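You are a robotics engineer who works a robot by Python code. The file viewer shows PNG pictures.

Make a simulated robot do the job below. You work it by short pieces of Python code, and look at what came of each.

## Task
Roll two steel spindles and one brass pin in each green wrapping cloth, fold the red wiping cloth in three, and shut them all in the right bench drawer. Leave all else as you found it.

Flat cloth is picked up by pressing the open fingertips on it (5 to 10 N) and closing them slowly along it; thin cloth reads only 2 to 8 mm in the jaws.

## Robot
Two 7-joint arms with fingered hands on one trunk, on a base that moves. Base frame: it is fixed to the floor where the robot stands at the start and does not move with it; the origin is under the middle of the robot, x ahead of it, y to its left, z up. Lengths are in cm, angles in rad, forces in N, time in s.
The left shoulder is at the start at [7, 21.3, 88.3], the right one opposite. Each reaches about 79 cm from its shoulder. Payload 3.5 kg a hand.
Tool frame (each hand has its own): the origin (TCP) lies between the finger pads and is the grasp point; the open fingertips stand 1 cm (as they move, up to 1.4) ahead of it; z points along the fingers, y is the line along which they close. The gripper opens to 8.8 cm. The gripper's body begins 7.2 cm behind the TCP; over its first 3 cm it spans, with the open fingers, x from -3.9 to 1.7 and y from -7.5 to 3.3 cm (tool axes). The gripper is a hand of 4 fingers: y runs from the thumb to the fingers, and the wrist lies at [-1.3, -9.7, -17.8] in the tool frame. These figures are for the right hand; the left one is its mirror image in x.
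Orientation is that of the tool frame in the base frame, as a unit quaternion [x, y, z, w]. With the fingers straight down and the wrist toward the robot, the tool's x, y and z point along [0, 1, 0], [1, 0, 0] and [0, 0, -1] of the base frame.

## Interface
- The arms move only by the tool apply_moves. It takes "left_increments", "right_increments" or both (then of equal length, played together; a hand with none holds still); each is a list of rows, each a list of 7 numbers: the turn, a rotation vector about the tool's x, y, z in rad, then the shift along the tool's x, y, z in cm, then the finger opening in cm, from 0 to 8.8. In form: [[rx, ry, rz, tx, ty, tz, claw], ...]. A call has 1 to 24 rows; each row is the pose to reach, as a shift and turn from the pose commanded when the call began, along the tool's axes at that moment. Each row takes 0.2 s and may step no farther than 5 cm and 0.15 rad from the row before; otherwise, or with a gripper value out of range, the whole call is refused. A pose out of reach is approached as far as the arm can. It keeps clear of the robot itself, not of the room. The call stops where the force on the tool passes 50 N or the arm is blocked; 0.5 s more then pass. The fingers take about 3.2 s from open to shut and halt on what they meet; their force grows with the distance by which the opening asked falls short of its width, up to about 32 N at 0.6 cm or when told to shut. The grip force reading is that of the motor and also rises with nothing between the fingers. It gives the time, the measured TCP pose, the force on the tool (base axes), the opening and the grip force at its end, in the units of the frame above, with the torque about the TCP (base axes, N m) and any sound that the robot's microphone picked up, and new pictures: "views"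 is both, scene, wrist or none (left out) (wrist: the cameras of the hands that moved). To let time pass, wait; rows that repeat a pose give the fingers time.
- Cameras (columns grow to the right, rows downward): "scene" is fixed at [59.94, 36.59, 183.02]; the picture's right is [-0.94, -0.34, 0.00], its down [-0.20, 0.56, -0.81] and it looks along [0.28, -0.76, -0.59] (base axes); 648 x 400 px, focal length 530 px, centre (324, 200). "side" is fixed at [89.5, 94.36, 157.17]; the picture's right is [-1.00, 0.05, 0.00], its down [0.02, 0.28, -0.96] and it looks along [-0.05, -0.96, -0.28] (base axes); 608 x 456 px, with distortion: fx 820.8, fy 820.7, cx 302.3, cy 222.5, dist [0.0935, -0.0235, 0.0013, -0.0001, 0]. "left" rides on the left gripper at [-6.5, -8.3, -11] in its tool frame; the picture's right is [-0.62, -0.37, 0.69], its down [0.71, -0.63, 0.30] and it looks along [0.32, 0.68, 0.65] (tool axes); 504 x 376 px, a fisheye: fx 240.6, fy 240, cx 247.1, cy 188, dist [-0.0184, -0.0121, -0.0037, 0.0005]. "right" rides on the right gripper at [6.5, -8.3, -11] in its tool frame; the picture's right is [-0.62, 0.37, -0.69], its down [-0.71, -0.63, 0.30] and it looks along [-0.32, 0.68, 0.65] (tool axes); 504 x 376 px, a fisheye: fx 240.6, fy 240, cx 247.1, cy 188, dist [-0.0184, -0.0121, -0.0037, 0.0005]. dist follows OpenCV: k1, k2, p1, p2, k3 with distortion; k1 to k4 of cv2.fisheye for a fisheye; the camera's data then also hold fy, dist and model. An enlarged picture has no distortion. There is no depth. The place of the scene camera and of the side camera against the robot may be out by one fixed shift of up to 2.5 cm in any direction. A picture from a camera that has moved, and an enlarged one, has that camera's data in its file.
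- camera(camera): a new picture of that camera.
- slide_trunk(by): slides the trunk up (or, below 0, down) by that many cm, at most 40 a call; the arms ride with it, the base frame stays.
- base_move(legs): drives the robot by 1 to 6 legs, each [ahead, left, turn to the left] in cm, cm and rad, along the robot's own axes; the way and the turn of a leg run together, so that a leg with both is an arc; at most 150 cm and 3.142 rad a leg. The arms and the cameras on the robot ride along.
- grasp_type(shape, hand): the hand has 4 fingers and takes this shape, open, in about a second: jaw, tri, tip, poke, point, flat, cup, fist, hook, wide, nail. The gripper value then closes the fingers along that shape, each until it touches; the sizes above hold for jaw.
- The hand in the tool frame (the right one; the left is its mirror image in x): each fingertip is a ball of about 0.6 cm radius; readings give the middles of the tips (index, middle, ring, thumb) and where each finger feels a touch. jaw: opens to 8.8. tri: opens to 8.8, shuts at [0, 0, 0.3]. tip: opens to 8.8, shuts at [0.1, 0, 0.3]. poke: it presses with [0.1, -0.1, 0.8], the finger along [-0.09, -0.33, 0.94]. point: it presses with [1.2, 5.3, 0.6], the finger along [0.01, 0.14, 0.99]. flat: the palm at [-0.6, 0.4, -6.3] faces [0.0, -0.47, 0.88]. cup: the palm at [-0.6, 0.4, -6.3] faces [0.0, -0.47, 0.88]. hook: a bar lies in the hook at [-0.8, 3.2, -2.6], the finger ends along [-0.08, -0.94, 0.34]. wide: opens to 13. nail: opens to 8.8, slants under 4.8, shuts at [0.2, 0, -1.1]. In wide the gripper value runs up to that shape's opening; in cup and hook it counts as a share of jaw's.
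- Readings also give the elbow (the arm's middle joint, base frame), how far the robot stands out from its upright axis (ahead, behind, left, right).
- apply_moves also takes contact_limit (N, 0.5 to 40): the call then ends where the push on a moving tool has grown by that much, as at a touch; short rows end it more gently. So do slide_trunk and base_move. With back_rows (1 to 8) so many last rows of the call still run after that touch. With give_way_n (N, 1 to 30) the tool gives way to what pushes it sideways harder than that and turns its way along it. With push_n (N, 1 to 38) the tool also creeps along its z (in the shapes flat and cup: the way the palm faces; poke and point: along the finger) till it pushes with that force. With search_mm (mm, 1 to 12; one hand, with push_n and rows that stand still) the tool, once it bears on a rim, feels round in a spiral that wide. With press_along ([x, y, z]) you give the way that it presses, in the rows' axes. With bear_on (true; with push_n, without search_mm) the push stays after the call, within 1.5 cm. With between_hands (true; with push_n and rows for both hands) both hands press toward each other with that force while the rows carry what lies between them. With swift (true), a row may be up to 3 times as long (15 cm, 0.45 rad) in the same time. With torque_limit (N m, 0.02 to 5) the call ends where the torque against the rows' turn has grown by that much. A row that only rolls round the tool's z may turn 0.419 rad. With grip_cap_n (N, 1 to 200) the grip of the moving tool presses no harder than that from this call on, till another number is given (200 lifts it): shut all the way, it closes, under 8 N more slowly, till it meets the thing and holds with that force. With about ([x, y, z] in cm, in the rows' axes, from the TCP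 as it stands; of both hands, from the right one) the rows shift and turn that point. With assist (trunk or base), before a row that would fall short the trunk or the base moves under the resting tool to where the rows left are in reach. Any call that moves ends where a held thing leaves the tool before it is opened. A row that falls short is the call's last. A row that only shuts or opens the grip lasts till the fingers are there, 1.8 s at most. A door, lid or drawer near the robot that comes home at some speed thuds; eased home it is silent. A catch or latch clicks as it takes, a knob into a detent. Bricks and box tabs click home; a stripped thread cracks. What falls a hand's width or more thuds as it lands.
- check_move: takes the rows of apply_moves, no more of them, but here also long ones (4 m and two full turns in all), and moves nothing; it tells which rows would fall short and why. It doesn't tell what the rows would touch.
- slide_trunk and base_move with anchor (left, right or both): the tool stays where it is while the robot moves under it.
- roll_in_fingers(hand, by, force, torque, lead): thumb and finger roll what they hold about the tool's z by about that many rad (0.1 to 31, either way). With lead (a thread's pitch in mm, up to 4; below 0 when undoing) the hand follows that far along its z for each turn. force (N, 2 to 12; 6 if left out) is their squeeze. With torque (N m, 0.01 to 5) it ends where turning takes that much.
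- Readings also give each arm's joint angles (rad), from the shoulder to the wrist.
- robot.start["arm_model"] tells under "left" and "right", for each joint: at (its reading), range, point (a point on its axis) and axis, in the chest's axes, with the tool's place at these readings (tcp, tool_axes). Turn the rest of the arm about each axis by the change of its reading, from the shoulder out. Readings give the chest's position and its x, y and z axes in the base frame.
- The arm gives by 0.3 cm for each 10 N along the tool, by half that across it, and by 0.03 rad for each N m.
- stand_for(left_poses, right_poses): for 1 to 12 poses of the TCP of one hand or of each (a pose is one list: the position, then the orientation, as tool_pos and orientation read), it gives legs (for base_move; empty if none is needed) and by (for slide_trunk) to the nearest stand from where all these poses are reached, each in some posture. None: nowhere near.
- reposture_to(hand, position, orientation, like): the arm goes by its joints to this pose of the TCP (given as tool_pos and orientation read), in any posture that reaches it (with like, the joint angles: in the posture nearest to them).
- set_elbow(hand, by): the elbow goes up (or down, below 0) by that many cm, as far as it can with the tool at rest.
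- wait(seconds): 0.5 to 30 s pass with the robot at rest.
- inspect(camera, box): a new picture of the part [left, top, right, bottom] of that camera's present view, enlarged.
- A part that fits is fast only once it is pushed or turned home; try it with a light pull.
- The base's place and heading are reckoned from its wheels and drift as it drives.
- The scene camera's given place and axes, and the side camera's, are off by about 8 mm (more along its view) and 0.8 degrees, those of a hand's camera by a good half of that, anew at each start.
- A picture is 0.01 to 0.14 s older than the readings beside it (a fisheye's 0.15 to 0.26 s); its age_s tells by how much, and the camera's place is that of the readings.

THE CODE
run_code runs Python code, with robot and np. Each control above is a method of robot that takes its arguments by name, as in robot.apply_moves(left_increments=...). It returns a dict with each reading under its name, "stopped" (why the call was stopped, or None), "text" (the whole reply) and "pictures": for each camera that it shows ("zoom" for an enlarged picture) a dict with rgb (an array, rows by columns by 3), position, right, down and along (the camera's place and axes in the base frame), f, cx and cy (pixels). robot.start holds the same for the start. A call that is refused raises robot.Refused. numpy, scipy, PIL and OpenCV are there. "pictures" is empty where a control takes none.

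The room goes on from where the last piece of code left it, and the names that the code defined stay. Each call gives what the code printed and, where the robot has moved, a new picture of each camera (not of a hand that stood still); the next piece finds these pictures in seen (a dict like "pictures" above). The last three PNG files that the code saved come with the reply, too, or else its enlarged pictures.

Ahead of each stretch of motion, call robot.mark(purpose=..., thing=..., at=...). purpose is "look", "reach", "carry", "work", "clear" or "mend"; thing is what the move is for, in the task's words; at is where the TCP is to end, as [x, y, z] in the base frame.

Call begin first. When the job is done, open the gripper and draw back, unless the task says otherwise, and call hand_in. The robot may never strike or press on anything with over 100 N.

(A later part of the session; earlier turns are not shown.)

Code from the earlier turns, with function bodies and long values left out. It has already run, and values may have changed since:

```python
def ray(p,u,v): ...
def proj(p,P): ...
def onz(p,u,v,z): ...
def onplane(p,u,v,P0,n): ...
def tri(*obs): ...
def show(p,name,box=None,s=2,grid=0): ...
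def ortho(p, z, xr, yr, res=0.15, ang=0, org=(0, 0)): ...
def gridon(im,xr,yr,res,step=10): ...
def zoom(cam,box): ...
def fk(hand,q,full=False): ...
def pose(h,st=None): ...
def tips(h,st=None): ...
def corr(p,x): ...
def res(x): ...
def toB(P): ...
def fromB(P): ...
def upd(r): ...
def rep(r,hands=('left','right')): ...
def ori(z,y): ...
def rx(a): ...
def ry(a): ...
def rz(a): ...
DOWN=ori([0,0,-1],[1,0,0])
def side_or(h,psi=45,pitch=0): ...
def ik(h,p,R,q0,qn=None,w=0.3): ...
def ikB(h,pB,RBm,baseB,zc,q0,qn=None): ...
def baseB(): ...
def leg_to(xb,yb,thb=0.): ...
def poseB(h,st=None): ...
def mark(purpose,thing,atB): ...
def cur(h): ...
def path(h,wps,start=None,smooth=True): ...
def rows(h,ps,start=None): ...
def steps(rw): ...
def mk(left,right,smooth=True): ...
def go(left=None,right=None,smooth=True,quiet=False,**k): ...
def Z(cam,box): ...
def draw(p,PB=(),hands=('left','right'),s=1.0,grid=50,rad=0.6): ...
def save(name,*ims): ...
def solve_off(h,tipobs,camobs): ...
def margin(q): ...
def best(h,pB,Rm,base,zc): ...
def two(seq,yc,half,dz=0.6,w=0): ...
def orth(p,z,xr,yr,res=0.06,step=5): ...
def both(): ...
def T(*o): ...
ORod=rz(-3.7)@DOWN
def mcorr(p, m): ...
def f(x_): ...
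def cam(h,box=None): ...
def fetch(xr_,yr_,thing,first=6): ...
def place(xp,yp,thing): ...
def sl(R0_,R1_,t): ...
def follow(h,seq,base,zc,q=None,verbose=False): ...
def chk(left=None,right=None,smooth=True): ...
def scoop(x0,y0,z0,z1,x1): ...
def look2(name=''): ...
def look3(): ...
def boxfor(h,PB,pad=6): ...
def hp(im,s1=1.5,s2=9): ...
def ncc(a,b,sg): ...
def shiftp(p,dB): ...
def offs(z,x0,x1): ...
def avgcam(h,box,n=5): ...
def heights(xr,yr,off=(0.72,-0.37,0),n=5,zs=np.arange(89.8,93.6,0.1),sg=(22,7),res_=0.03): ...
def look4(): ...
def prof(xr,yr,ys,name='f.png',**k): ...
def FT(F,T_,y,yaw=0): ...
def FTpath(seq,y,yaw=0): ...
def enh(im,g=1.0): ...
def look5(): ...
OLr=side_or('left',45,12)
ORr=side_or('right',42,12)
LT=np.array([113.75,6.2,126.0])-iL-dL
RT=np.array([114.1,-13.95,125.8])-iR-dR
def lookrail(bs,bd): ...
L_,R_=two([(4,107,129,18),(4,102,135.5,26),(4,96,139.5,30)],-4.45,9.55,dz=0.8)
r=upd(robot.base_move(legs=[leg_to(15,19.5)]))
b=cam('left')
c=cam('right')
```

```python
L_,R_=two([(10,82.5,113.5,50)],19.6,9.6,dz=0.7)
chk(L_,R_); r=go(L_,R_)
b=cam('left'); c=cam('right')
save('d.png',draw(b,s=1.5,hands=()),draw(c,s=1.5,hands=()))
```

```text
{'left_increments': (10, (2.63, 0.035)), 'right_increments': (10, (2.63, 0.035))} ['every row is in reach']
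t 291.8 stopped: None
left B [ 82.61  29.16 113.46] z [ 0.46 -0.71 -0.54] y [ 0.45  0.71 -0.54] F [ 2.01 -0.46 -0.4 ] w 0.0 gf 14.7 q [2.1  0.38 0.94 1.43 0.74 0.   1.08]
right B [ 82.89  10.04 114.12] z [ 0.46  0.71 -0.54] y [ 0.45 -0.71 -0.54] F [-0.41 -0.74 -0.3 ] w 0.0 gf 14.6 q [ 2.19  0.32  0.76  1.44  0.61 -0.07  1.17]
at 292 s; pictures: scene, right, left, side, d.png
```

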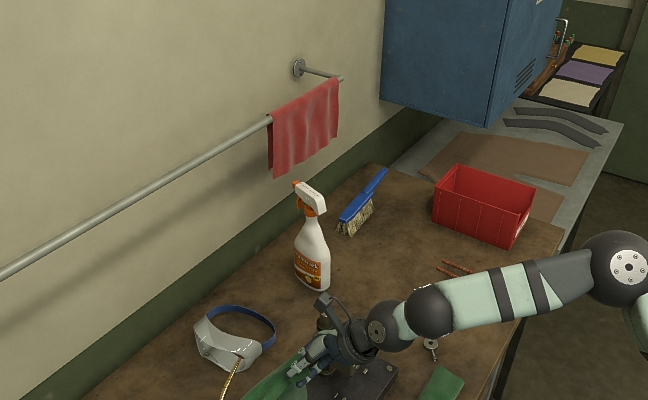

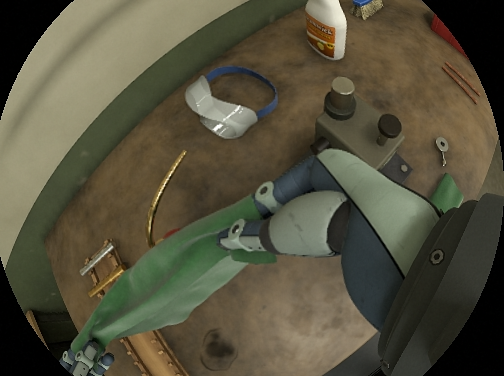

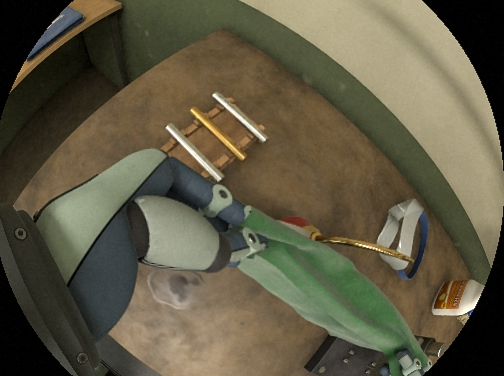

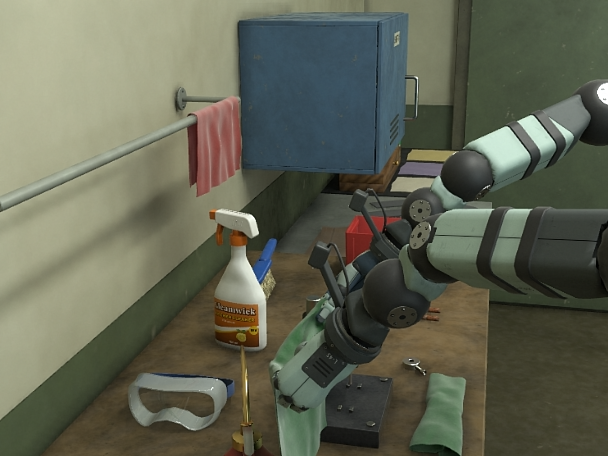

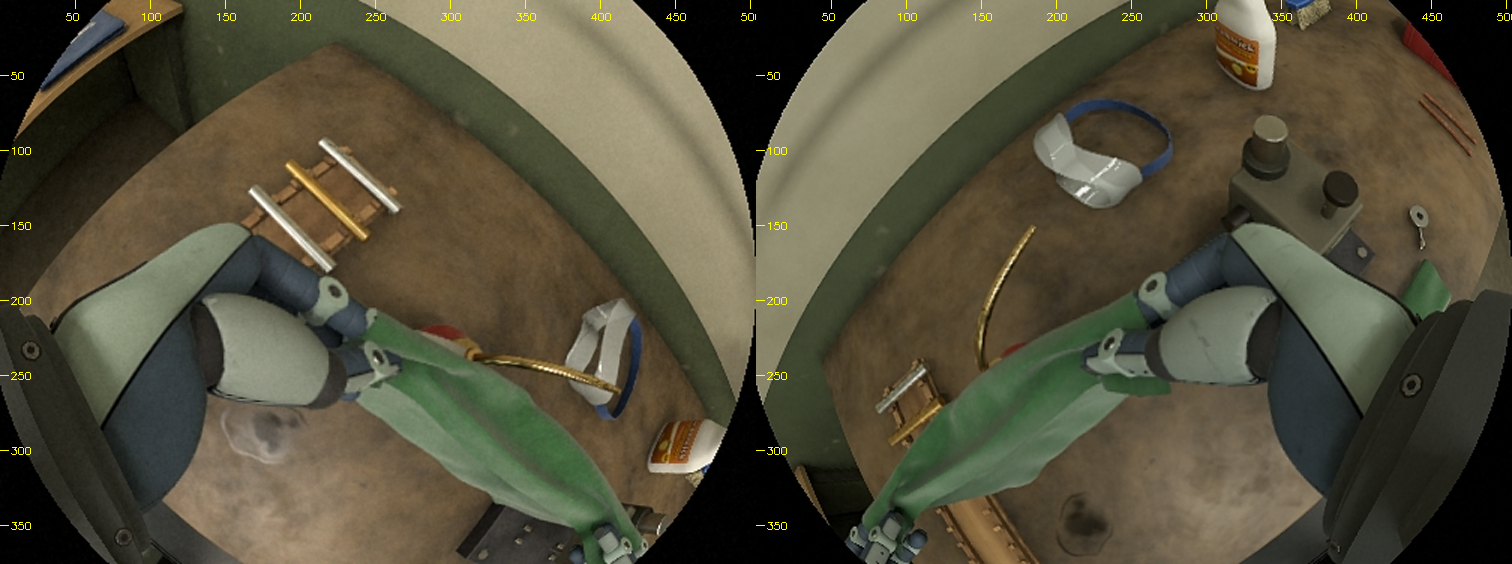

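```python
zrk=cam('left',[150,75,290,200])
L_,R_=two([(3,82.6,109.6,50),(3,78.9,105.6,50),(6,70.5,98.6,50),(5,62.3,93.2,58)],19.6,9.7,dz=0.65)
chk(L_,R_); r=go(L_,R_)
b=cam('left'); c=cam('right')
save('d.png',draw(b,s=1.4,hands=()),draw(c,s=1.4,hands=()))
save('e.png',orth(b,90.1,(55,90),(0,40),0.06),orth(shiftp(c,(-0.72,0.37,-0.5)),90.1,(55,90),(0,40),0.06))
save('f.png',draw(zrk,[(92,42,92.3),(97.4,41.7,92.3),(102.8,41.4,92.3)],s=1.5,hands=()))
```

```text
{'left_increments': (17, (2.02, 0.028)), 'right_increments': (17, (2.02, 0.028))} ['every row is in reach']
t 295.9 stopped: None
left B [62.26 29.36 93.14] z [ 0.37 -0.7  -0.6 ] y [ 0.38  0.71 -0.6 ] F [ 1.3  -0.87 -0.7 ] w 0.0 gf 14.7 q [1.83 0.52 0.79 2.12 0.65 0.65 1.32]
right B [62.47  9.82 93.96] z [ 0.38  0.71 -0.6 ] y [ 0.37 -0.71 -0.6 ] F [-0.45 -0.24 -0.4 ] w 0.0 gf 15.3 q [1.95 0.44 0.64 2.14 0.54 0.61 1.4 ]
at 296 s; pictures: scene, right, left, side, d.png, e.png, f.png
```

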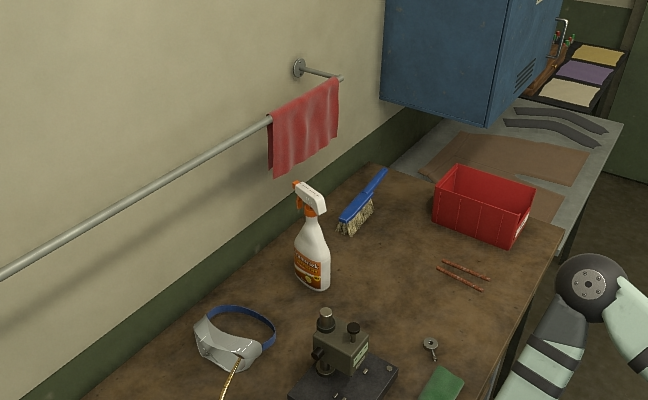

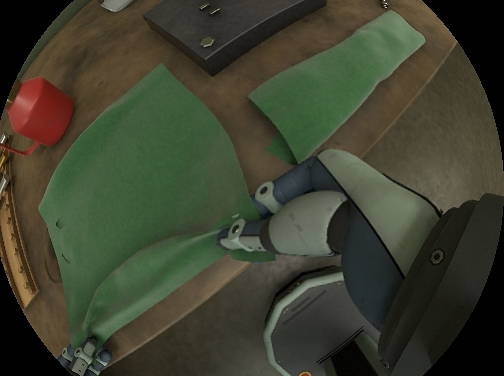

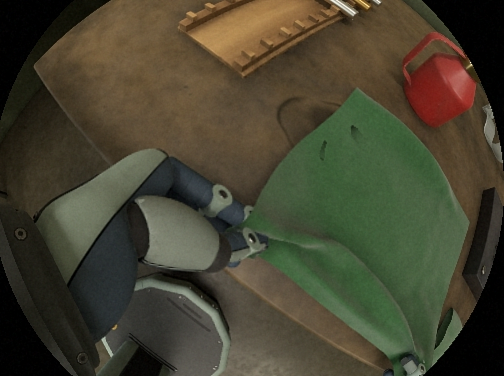

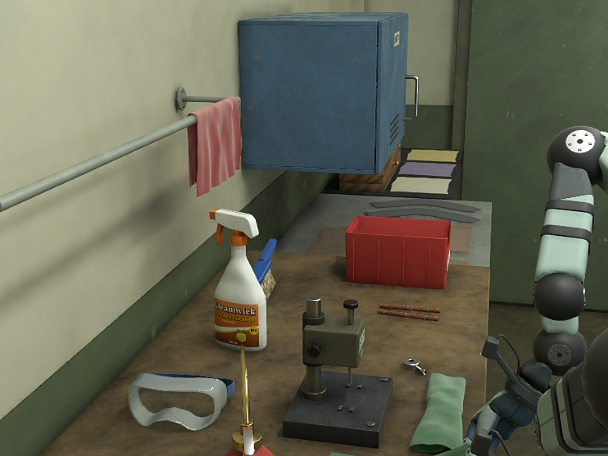

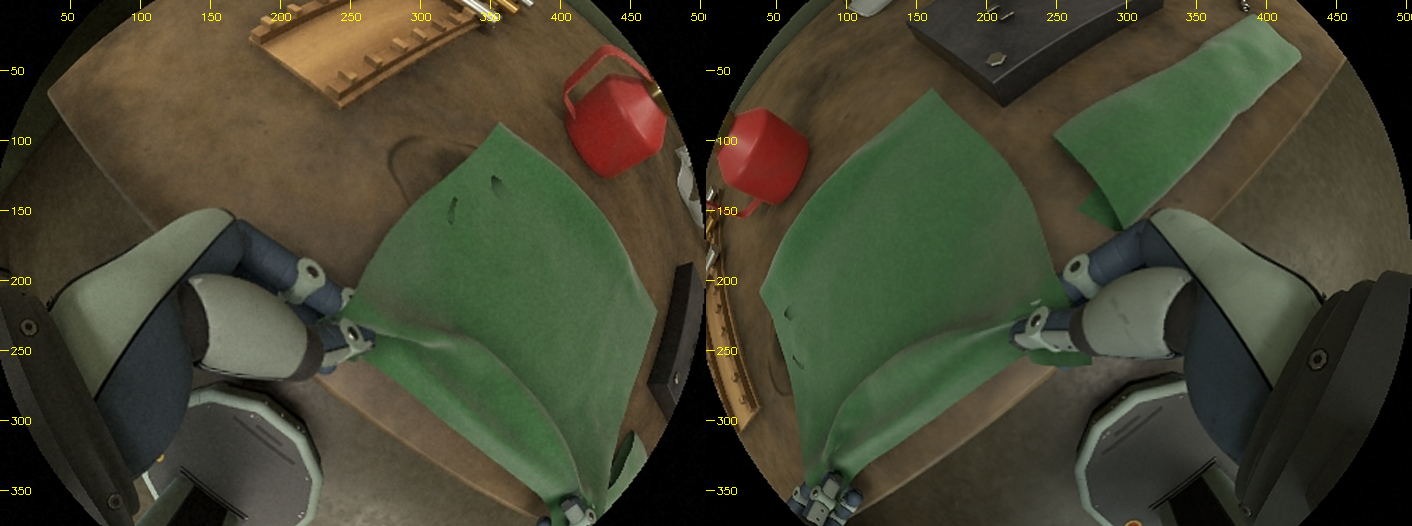

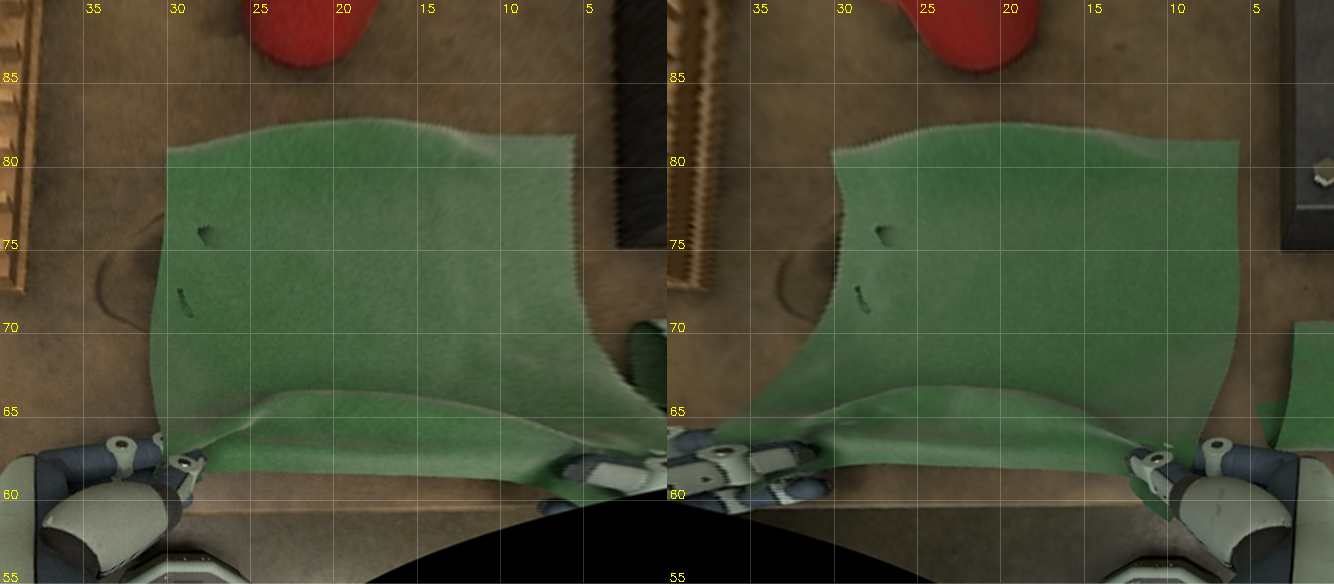

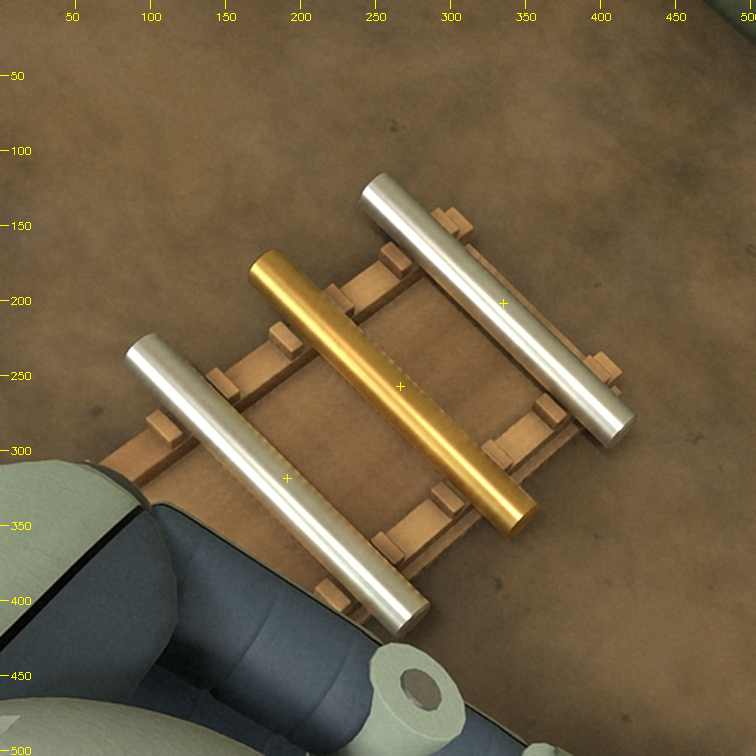

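```python
L_,R_=two([(4,59.7,91.9,72)],19.6,9.8,dz=0.65)
r=go(L_,R_,quiet=True)
mark('clear','green wrapping cloth',[58.5,36,95])
OL72=side_or('left',45,72); OR72=side_or('right',45,72)
Lw=[(4,(59.7,29.6,92.3),OL72,2.6),(4,(59.2,34.5,93.0),OL72,2.6),(3,(58.5,37,98),OL72,2.8)]
Rw=[(4,(59.95,9.6,92.95),OR72,2.6),(4,(59.0,4.7,93.8),OR72,2.6),(3,(58.2,2.2,98.6),OR72,2.8)]
r=go(Lw,Rw)
b=cam('left'); c=cam('right')
save('d.png',draw(b,s=1.4,hands=()),draw(c,s=1.4,hands=()))
save('e.png',orth(b,90.1,(55,90),(0,40),0.06),orth(shiftp(c,(-0.72,0.37,-0.5)),90.1,(55,90),(0,40),0.06))
```

```text
t 300.1 stopped: None
left B [58.37 36.98 98.02] z [ 0.22 -0.71 -0.67] y [ 0.22  0.71 -0.67] F [ 1.73 -0.23 -1.2 ] w 2.89 gf 0.1 q [2.1  0.84 0.75 2.24 0.81 0.22 1.22]
right B [58.08  2.14 98.51] z [ 0.22  0.71 -0.67] y [ 0.22 -0.71 -0.67] F [-0.37 -0.52 -0.6 ] w 2.72 gf 0.0 q [2.25 0.73 0.55 2.27 0.65 0.19 1.27]
at 300 s; pictures: scene, right, left, side, d.png, e.png
```

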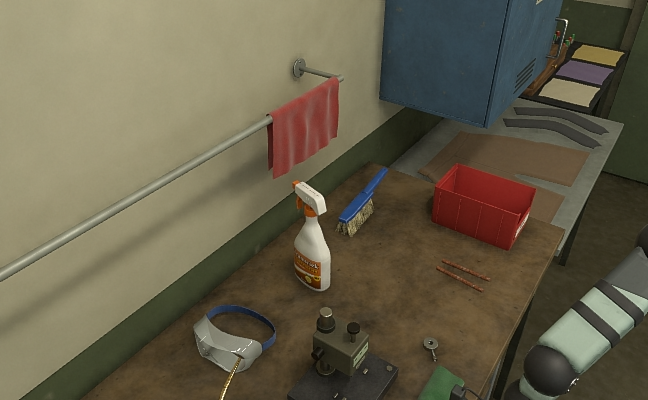

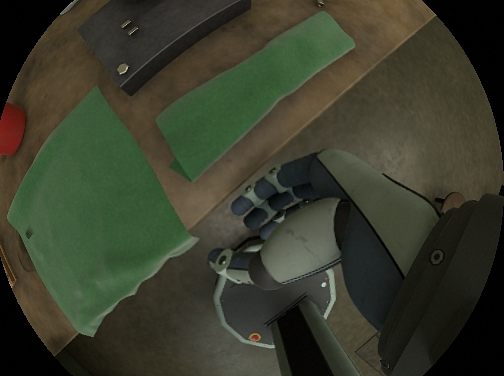

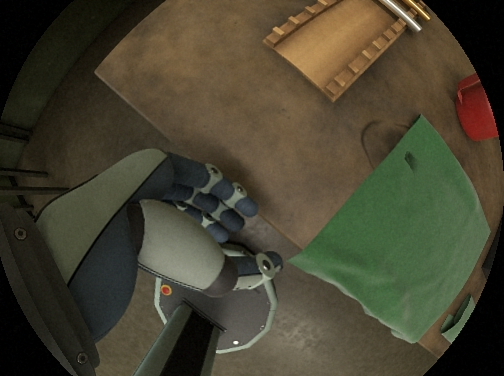

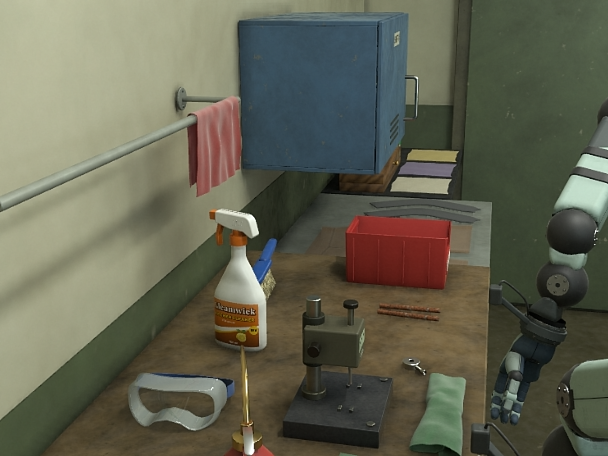

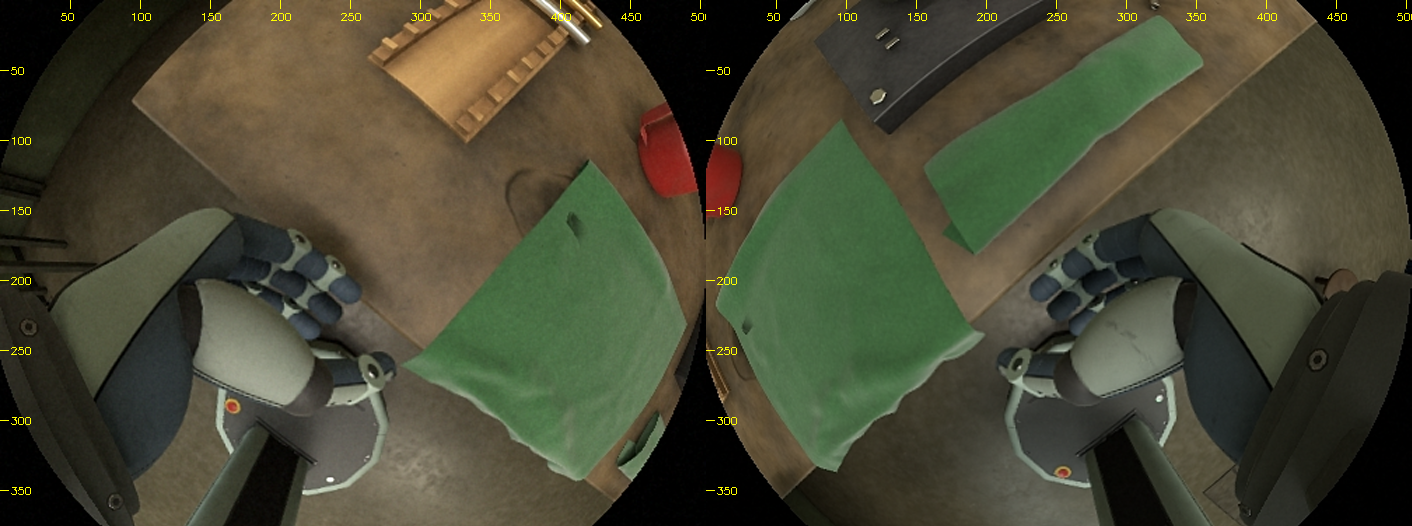

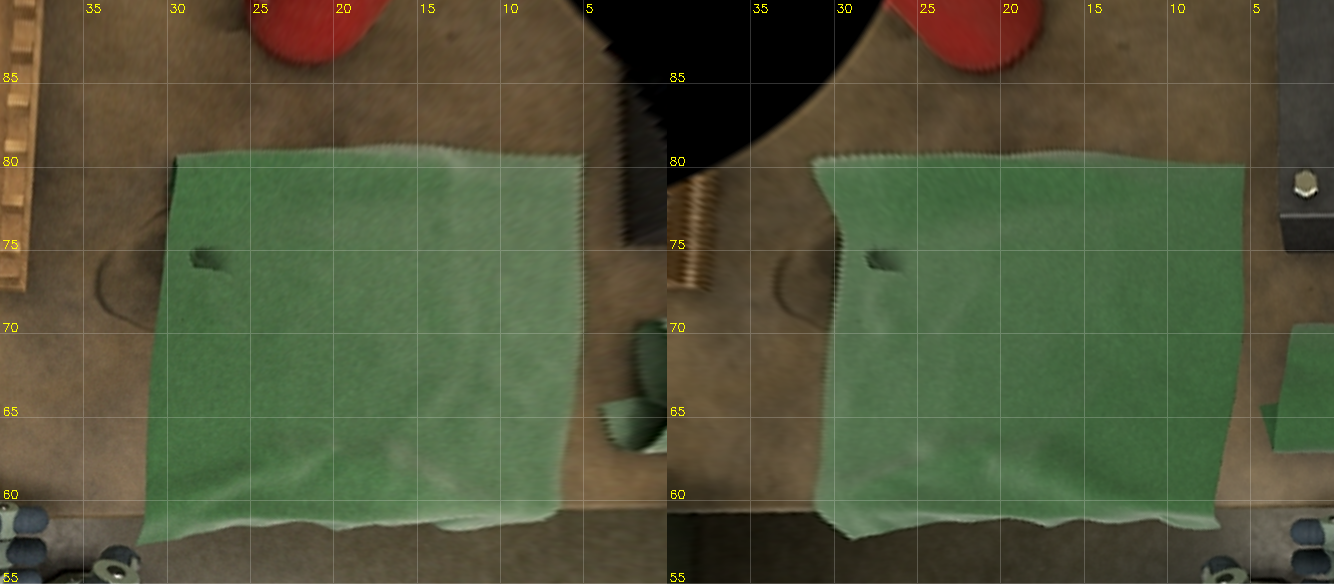

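```python
for bx in(24,27,30,32):
  for by in (20,25):
    out=[]
    for pB,Rm in(((102.8,41.4,92.3),ORod),((102.8,41.4,96.5),ORod),((63.7,18.3,90.9),DOWN),((70.5,18.3,90.9),ry(25)@DOWN)):
        s_,q,e=best('left',pB,Rm,(bx,by),125.2); out.append((round(float(margin(q)),2),round(float(e),1),round(float(q[3]),2)))
    print(bx,by,out)
for (u1,v1,u2,v2) in ((142/1.5,350/1.5,410/1.5,620/1.5),(264/1.5,267/1.5,521/1.5,520/1.5),(374/1.5,188/1.5,619/1.5,430/1.5)):
    a=toB(onz(zrk,u1,v1,92.3)); b=toB(onz(zrk,u2,v2,92.3)); print(a,b,(a+b)/2)
b=cam('left',[420,270,500,360]); save('d.png',enh(draw(b,s=1.5,hands=()),0.6).astype(np.uint8))
```

```text
24 20 [(0.16, 3.4, 0.2), (0.16, 2.7, 0.2), (0.14, 0.0, 1.97), (0.22, 0.0, 1.48)]
24 25 [(0.16, 3.5, 0.2), (0.16, 2.8, 0.2), (0.25, 0.0, 1.89), (0.07, 0.0, 1.32)]
27 20 [(0.16, 1.4, 0.2), (0.16, 0.8, 0.2), (0.21, 0.0, 2.11), (0.25, 0.0, 1.61)]
27 25 [(0.16, 1.5, 0.2), (0.16, 0.8, 0.2), (0.19, 0.0, 1.97), (0.1, 0.0, 1.46)]
30 20 [(0.45, 0.0, 0.52), (0.47, 0.0, 0.68), (0.15, 0.0, 2.18), (0.27, 0.0, 1.73)]
30 25 [(0.36, 0.0, 0.5), (0.37, 0.0, 0.67), (0.13, 0.0, 2.03), (0.13, 0.0, 1.58)]
32 20 [(0.49, 0.0, 0.8), (0.5, 0.0, 0.9), (0.11, 0.0, 2.22), (0.27, 0.0, 1.81)]
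32 25 [(0.39, 0.0, 0.79), (0.41, 0.0, 0.89), (0.09, 0.0, 2.07), (0.13, 0.0, 1.65)]
[92.   48.49 92.3 ] [91.12 35.69 92.3 ] [91.56 42.09 92.3 ]
[97.37 48.1  92.3 ] [96.58 35.34 92.3 ] [96.97 41.72 92.3 ]
[102.86  47.84  92.3 ] [101.96  35.04  92.3 ] [102.41  41.44  92.3 ]
at 300 s; pictures: d.png
```

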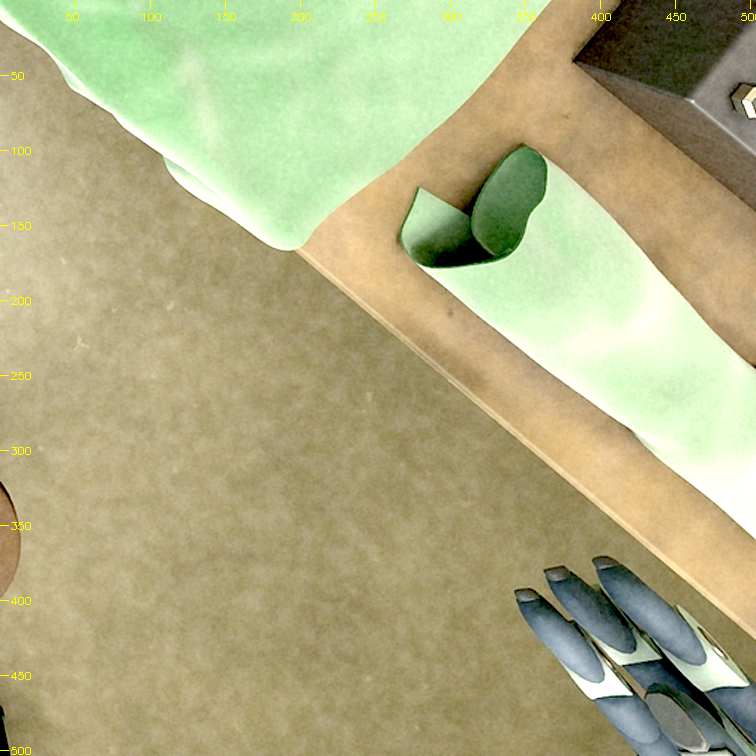

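```python
mark('reach','steel spindle',[91.6,42.1,92.3])
Lw=[(10,(77.2,42.0,98.0),ORod,3.0)]; Rw=[(10,(52.5,-2,103),OR72,3.0)]
chk(Lw,Rw); r=go(Lw,Rw,quiet=True)
r=upd(robot.base_move(legs=[leg_to(29.5,19.9)])); rep(r,['left','right']); print(baseB())
b=cam('left',[170,60,420,330]); save('d.png',draw(b,[(91.56,42.09,92.3),(96.97,41.72,92.3),(102.41,41.44,92.3)],s=1.5),orth(b,92.3,(86,108),(32,52),0.04))
```

```text
{'left_increments': (10, (1.95, 0.168)), 'right_increments': (10, (0.83, 0.0))} ['every row is in reach']
Traceback (most recent call last):
  File "code127", line 3, in <module>
    chk(Lw,Rw); r=go(Lw,Rw,quiet=True)
                  ~~^^^^^^^^^^^^^^^^^^
  File "code15", line 36, in go
    kw=mk(left,right,smooth); r=upd(robot.apply_moves(**kw,**k))
                                    ~~~~~~~~~~~~~~~~~^^^^^^^^^^
Refused: row 1 steps farther than a row can; nothing moved
at 300 s; pictures: scene, side
```

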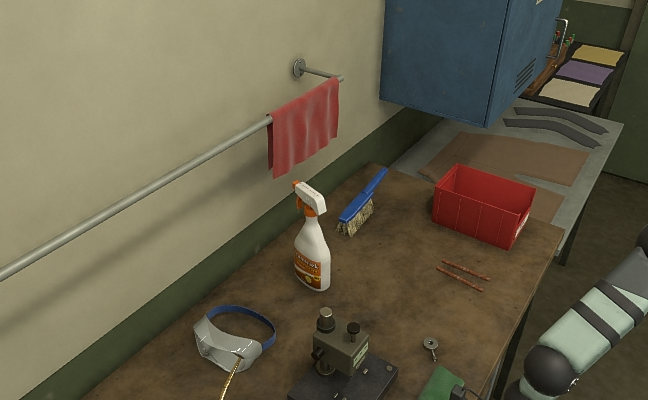

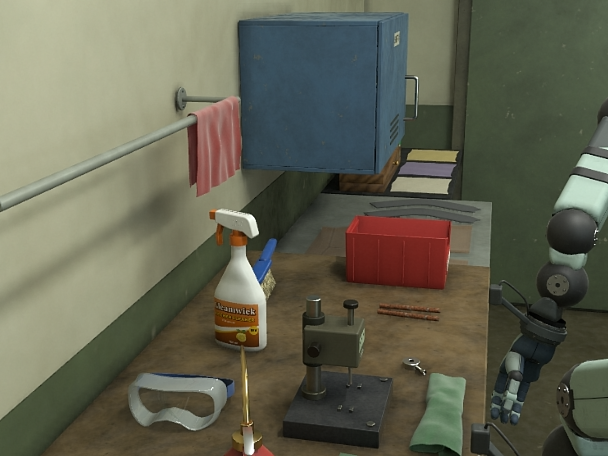

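```python
Lw=[(13,(77.2,42.0,98.0),ORod,3.0)]; Rw=[(13,(52.5,-2,103),OR72,3.0)]
r=go(Lw,Rw,quiet=True)
r=upd(robot.base_move(legs=[leg_to(29.5,19.9)])); rep(r,['left','right']); print(baseB())
b=cam('left',[170,60,420,330]); save('d.png',draw(b,[(91.56,42.09,92.3),(96.97,41.72,92.3),(102.41,41.44,92.3)],s=1.5),orth(b,92.3,(86,108),(32,52),0.04))
```

```text
t 305.2 stopped: None
left B [91.54 41.67 97.94] z [-0.  0. -1.] y [ 1.   -0.07 -0.  ] F [ 0.36  0.21 -0.3 ] w 2.99 gf 0.1 q [ 2.04  0.44  0.51  1.52  0.4   0.09 -0.53]
right B [ 66.62  -2.14 102.99] z [ 0.22  0.71 -0.67] y [ 0.22 -0.7  -0.68] F [-0.44 -0.65 -0.5 ] w 2.96 gf 0.1 q [2.62 1.   0.39 2.5  0.81 0.12 1.21]
[29.08 19.48 -0.01]
at 305 s; pictures: scene, right, left, side, d.png
```

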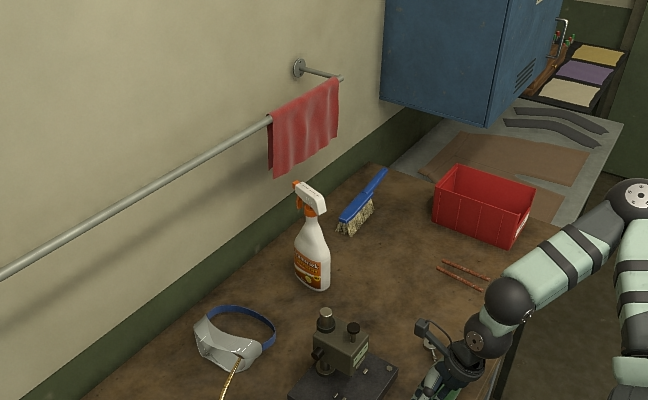

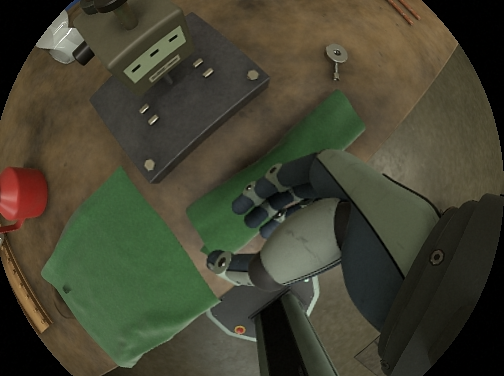

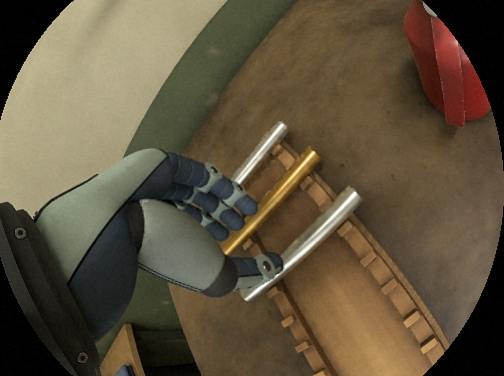

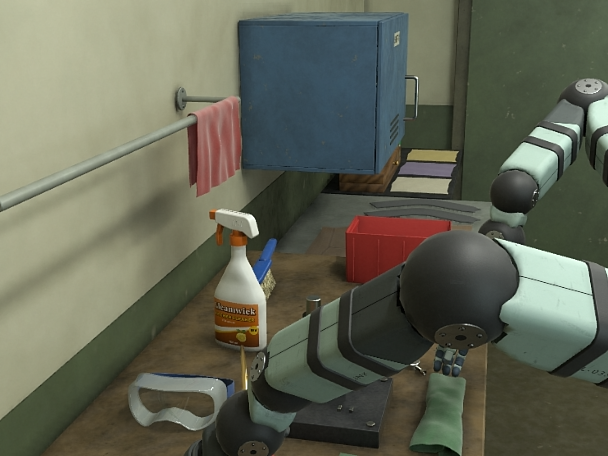

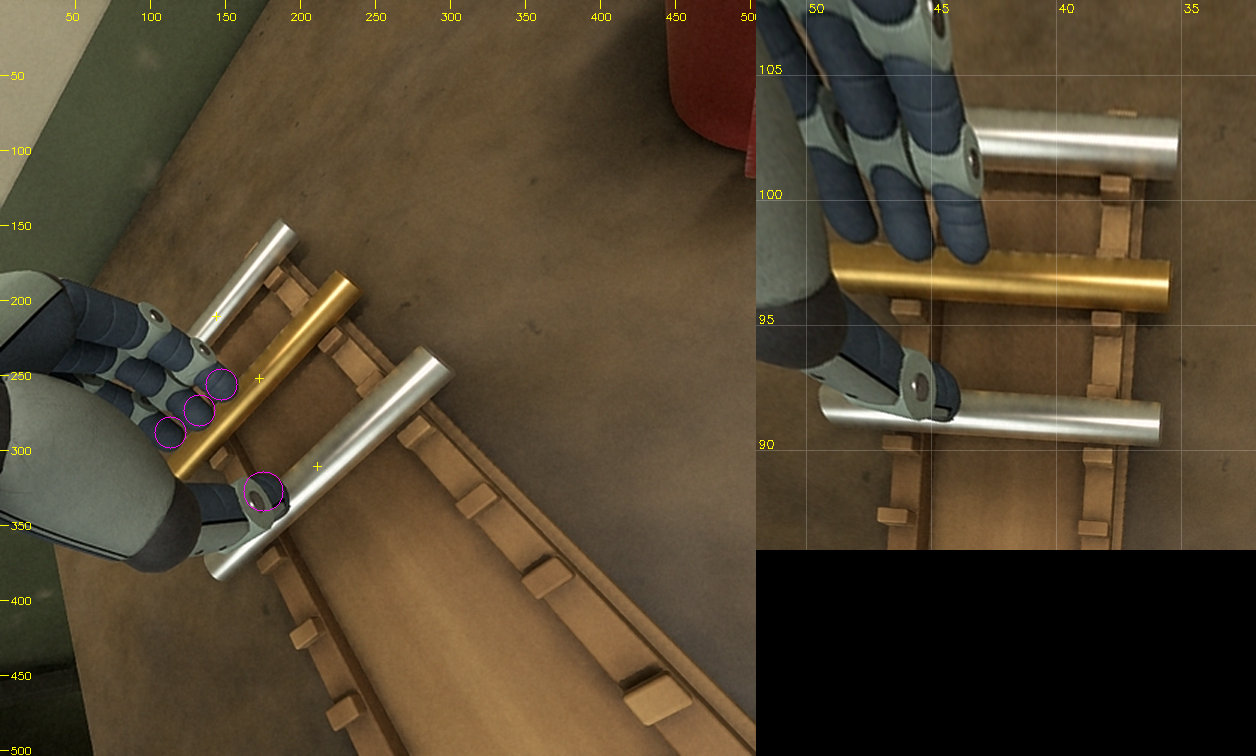

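```python
def grab(xr_,yr_,thing,path_=True):
    mark('reach',thing,[xr_,yr_,92.3])
    p0=cur('left')[0]
    if path_:
        W=[(4,(min(p0[0]+7,75),30,97.5),rz(-2)@DOWN,3.0),(3,(80,39.5,97.5),ORod,3.0),(max(3,int((xr_-80)/3.2)),(xr_-0.3,yr_,96.3),ORod,3.0),(2,(xr_,yr_,94.3),ORod,3.0)]
    else: W=[(3,(xr_,yr_,94.3),ORod,3.0)]
    r=go(W,quiet=True)
    r=go([(3,(xr_,yr_,92.3),ORod,3.0)],contact_limit=6,quiet=True)
    if r['stopped']: rep(r,['left']); return False
    r=go([(1,None,None,0),(1,None,None,0)],grip_cap_n=12)
    return 1.0<cur('left')[2]<2.0
def put(xp,yp,thing,release=True):
    p0=cur('left')[0]
    mark('carry',thing,[xp,yp,90.9])
    n=max(3,int((p0[0]-79)/3.0))
    r=go([(3,p0+[-0.1,0,3.6],ORod,0),(n,(79,p0[1]-3,97),rz(-3)@DOWN,0),(4,((xp+75)/2,28,96.5),rz(-1)@DOWN,0),(4,(xp,yp,92.6),DOWN,0)],quiet=True)
    if r['stopped']: rep(r,['left']); return False
    r=go([(5,(xp,yp,90.5),DOWN,0)],contact_limit=3.5)
    if release:
        p0=cur('left')[0]
        mark('clear',thing,p0+[0,0,3])
        r=go([(3,p0+[-0.1,0,0.1],DOWN,2.2),(1,None,None,2.2),(3,p0+[-0.1,0,3],DOWN,2.2)],quiet=True)
    return True
if grab(91.4,42.2,'steel spindle',False): put(63.8,18.4,'steel spindle')
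b=cam('left'); c=cam('right')
save('e.png',orth(b,90.9,(55,90),(0,40),0.06),orth(shiftp(c,(-0.72,0.37,-0.5)),90.9,(55,90),(0,40),0.06))
```

```text
t 310.2 stopped: None
left B [91.43 42.21 92.32] z [ 0. -0. -1.] y [ 1.   -0.06  0.  ] F [2.18 0.01 0.1 ] w 1.26 gf 12.3 q [ 1.9   0.43  0.48  1.45  0.3   0.15 -0.54]
left_touch [[-0.4, 0.78, 0.08], [0.98, 0.68, 0.22], [2.36, 0.8, 0.01], [0.05, -0.9, 0.05]]
['left_touch: [[-0.4, 0.78, 0.08], [0.98, 0.68, 0.22], [2.36, 0.8, 0.01], [0.05, -0.9, 0.05]]']
t 316.4 stopped: stopped in row 5 (left hand): the force on the tool changed by as much as was asked; the commanded pose now lies on the row's line, as far along as the tool got
left B [63.85 18.39 90.97] z [ 0.  0. -1.] y [1. 0. 0.] F [ 0.06  0.85 -0.3 ] w 0.99 gf 11.9 q [ 1.89 -0.4   0.89  2.14  1.26  0.55  0.99]
left_touch [[-0.57, 0.83, 0.09], [0.86, 0.6, 0.18], [2.21, 0.59, -0.11], [-0.1, -0.96, 0.14]]
['left_touch: [[-0.57, 0.83, 0.09], [0.86, 0.6, 0.18], [2.21, 0.59, -0.11], [-0.1, -0.96, 0.14]]']
at 319 s; pictures: scene, left, side, e.png
```

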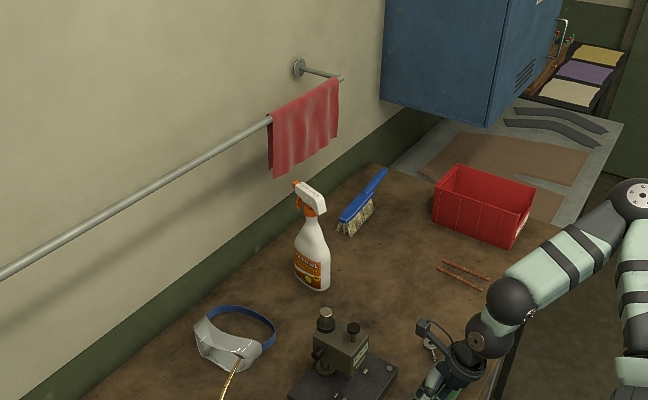

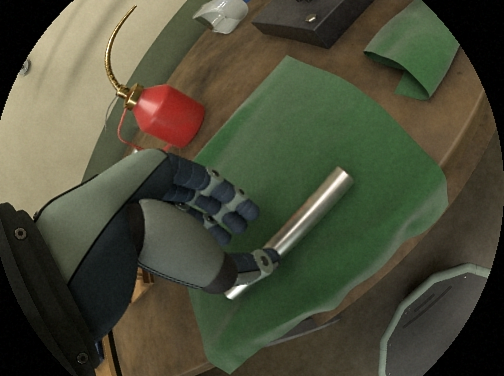

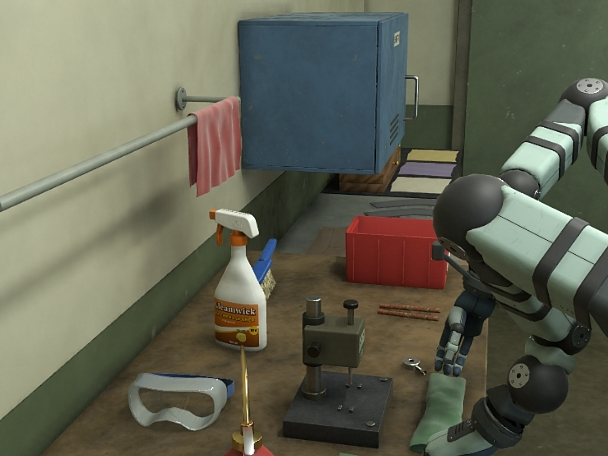

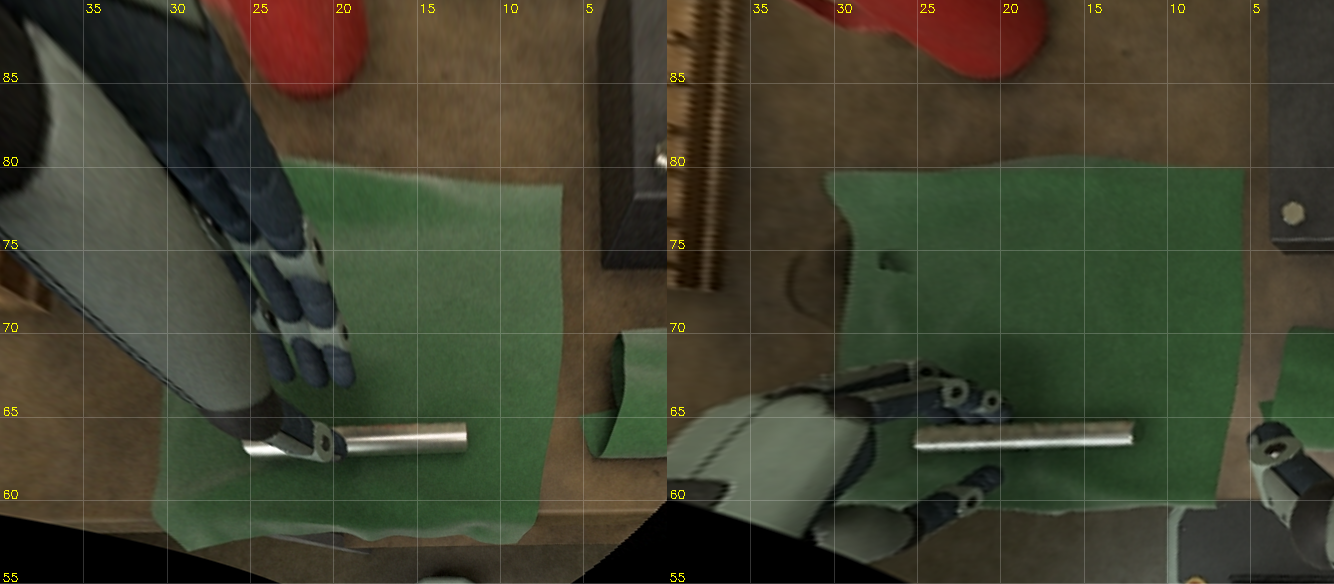

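```python
if grab(96.85,41.85,'brass pin'): put(67.45,18.4,'brass pin')
b=cam('left'); c=cam('right')
save('e.png',orth(b,90.9,(55,90),(0,40),0.06),orth(shiftp(c,(-0.72,0.37,-0.5)),90.9,(55,90),(0,40),0.06))
```

```text
t 326.0 stopped: None
left B [96.9  41.84 92.2 ] z [ 0.  0. -1.] y [ 1.   -0.07  0.  ] F [ 1.99 -0.05  0.1 ] w 0.92 gf 11.6 q [ 1.73  0.39  0.7   1.09  0.41 -0.   -0.71]
left_touch [[-0.51, 0.69, 0.19], [1.02, 0.54, 0.14], [2.28, 0.54, 0.02], [0.04, -0.9, 0.09]]
['left_touch: [[-0.51, 0.69, 0.19], [1.02, 0.54, 0.14], [2.28, 0.54, 0.02], [0.04, -0.9, 0.09]]']
at 326 s; pictures: scene, left, side, e.png
```

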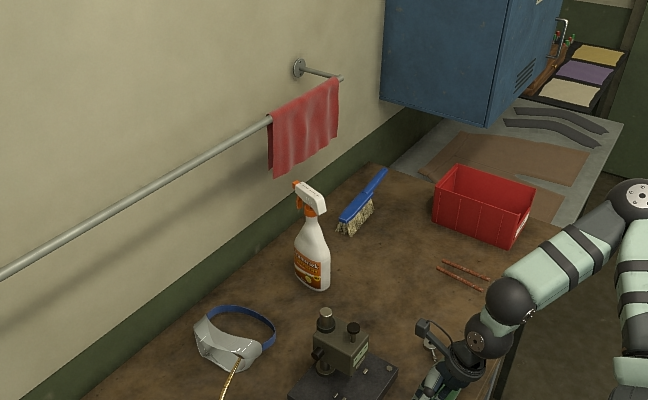

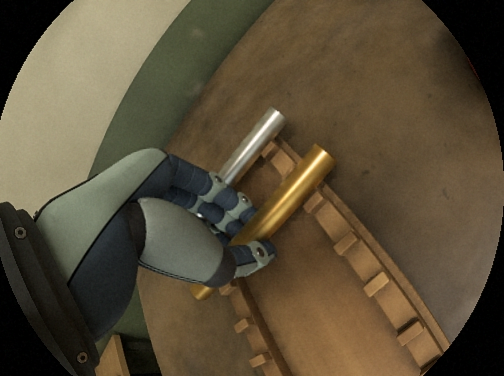

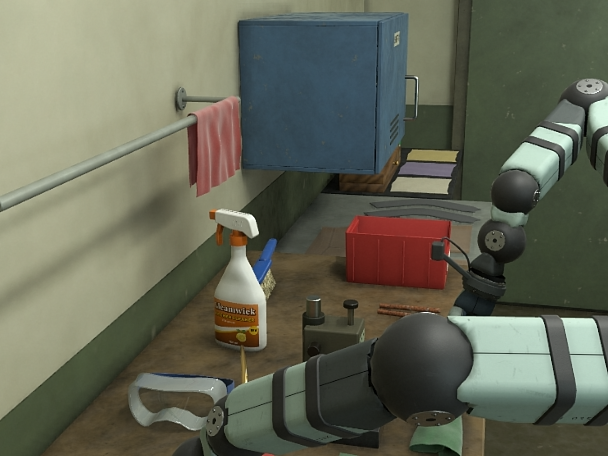

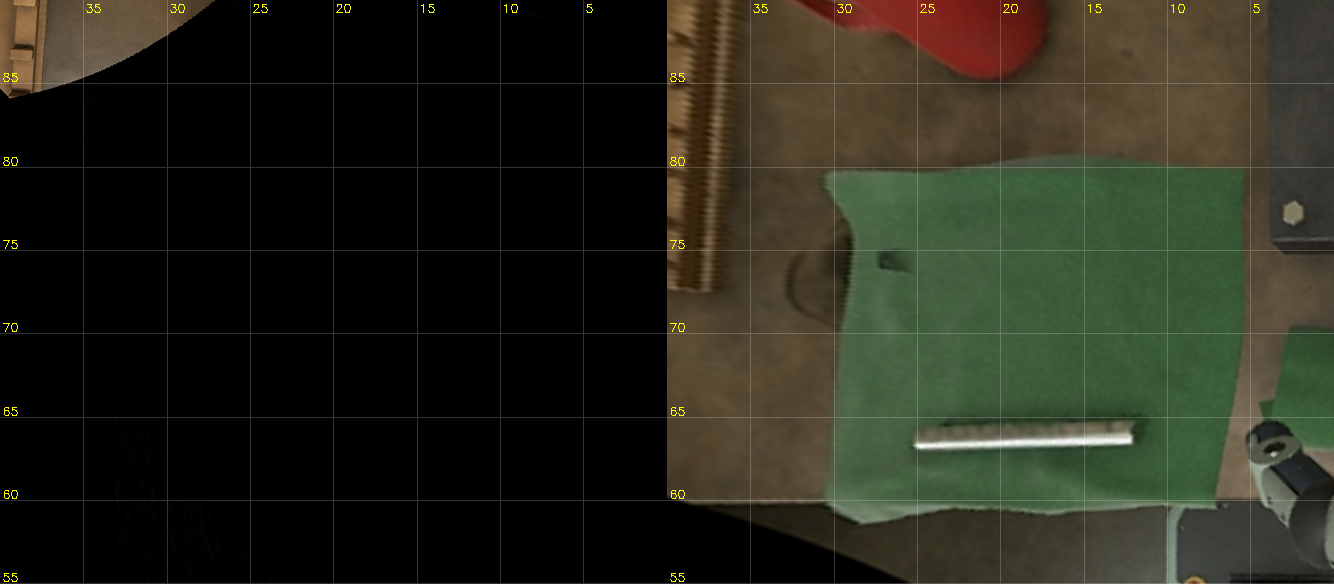

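```python
put(67.45,18.4,'brass pin')
c=cam('right')
save('e.png',orth(cam('left'),90.9,(55,90),(0,40),0.06),orth(shiftp(c,(-0.72,0.37,-0.5)),90.9,(55,90),(0,40),0.06))
```

```text
t 331.5 stopped: stopped in row 5 (left hand): the force on the tool changed by as much as was asked; the commanded pose now lies on the row's line, as far along as the tool got
left B [67.47 18.36 90.91] z [ 0.01  0.   -1.  ] y [1.   0.   0.01] F [ 0.01  0.32 -1.4 ] w 0.95 gf 11.8 q [ 1.85 -0.26  0.9   2.04  1.22  0.58  0.76]
left_touch [[-0.56, 0.71, 0.16], [0.95, 0.47, 0.28], [2.24, 0.5, -0.06], [0.02, -0.9, 0.06]]
['left_touch: [[-0.56, 0.71, 0.16], [0.95, 0.47, 0.28], [2.24, 0.5, -0.06], [0.02, -0.9, 0.06]]']
at 333 s; pictures: scene, left, side, e.png
```

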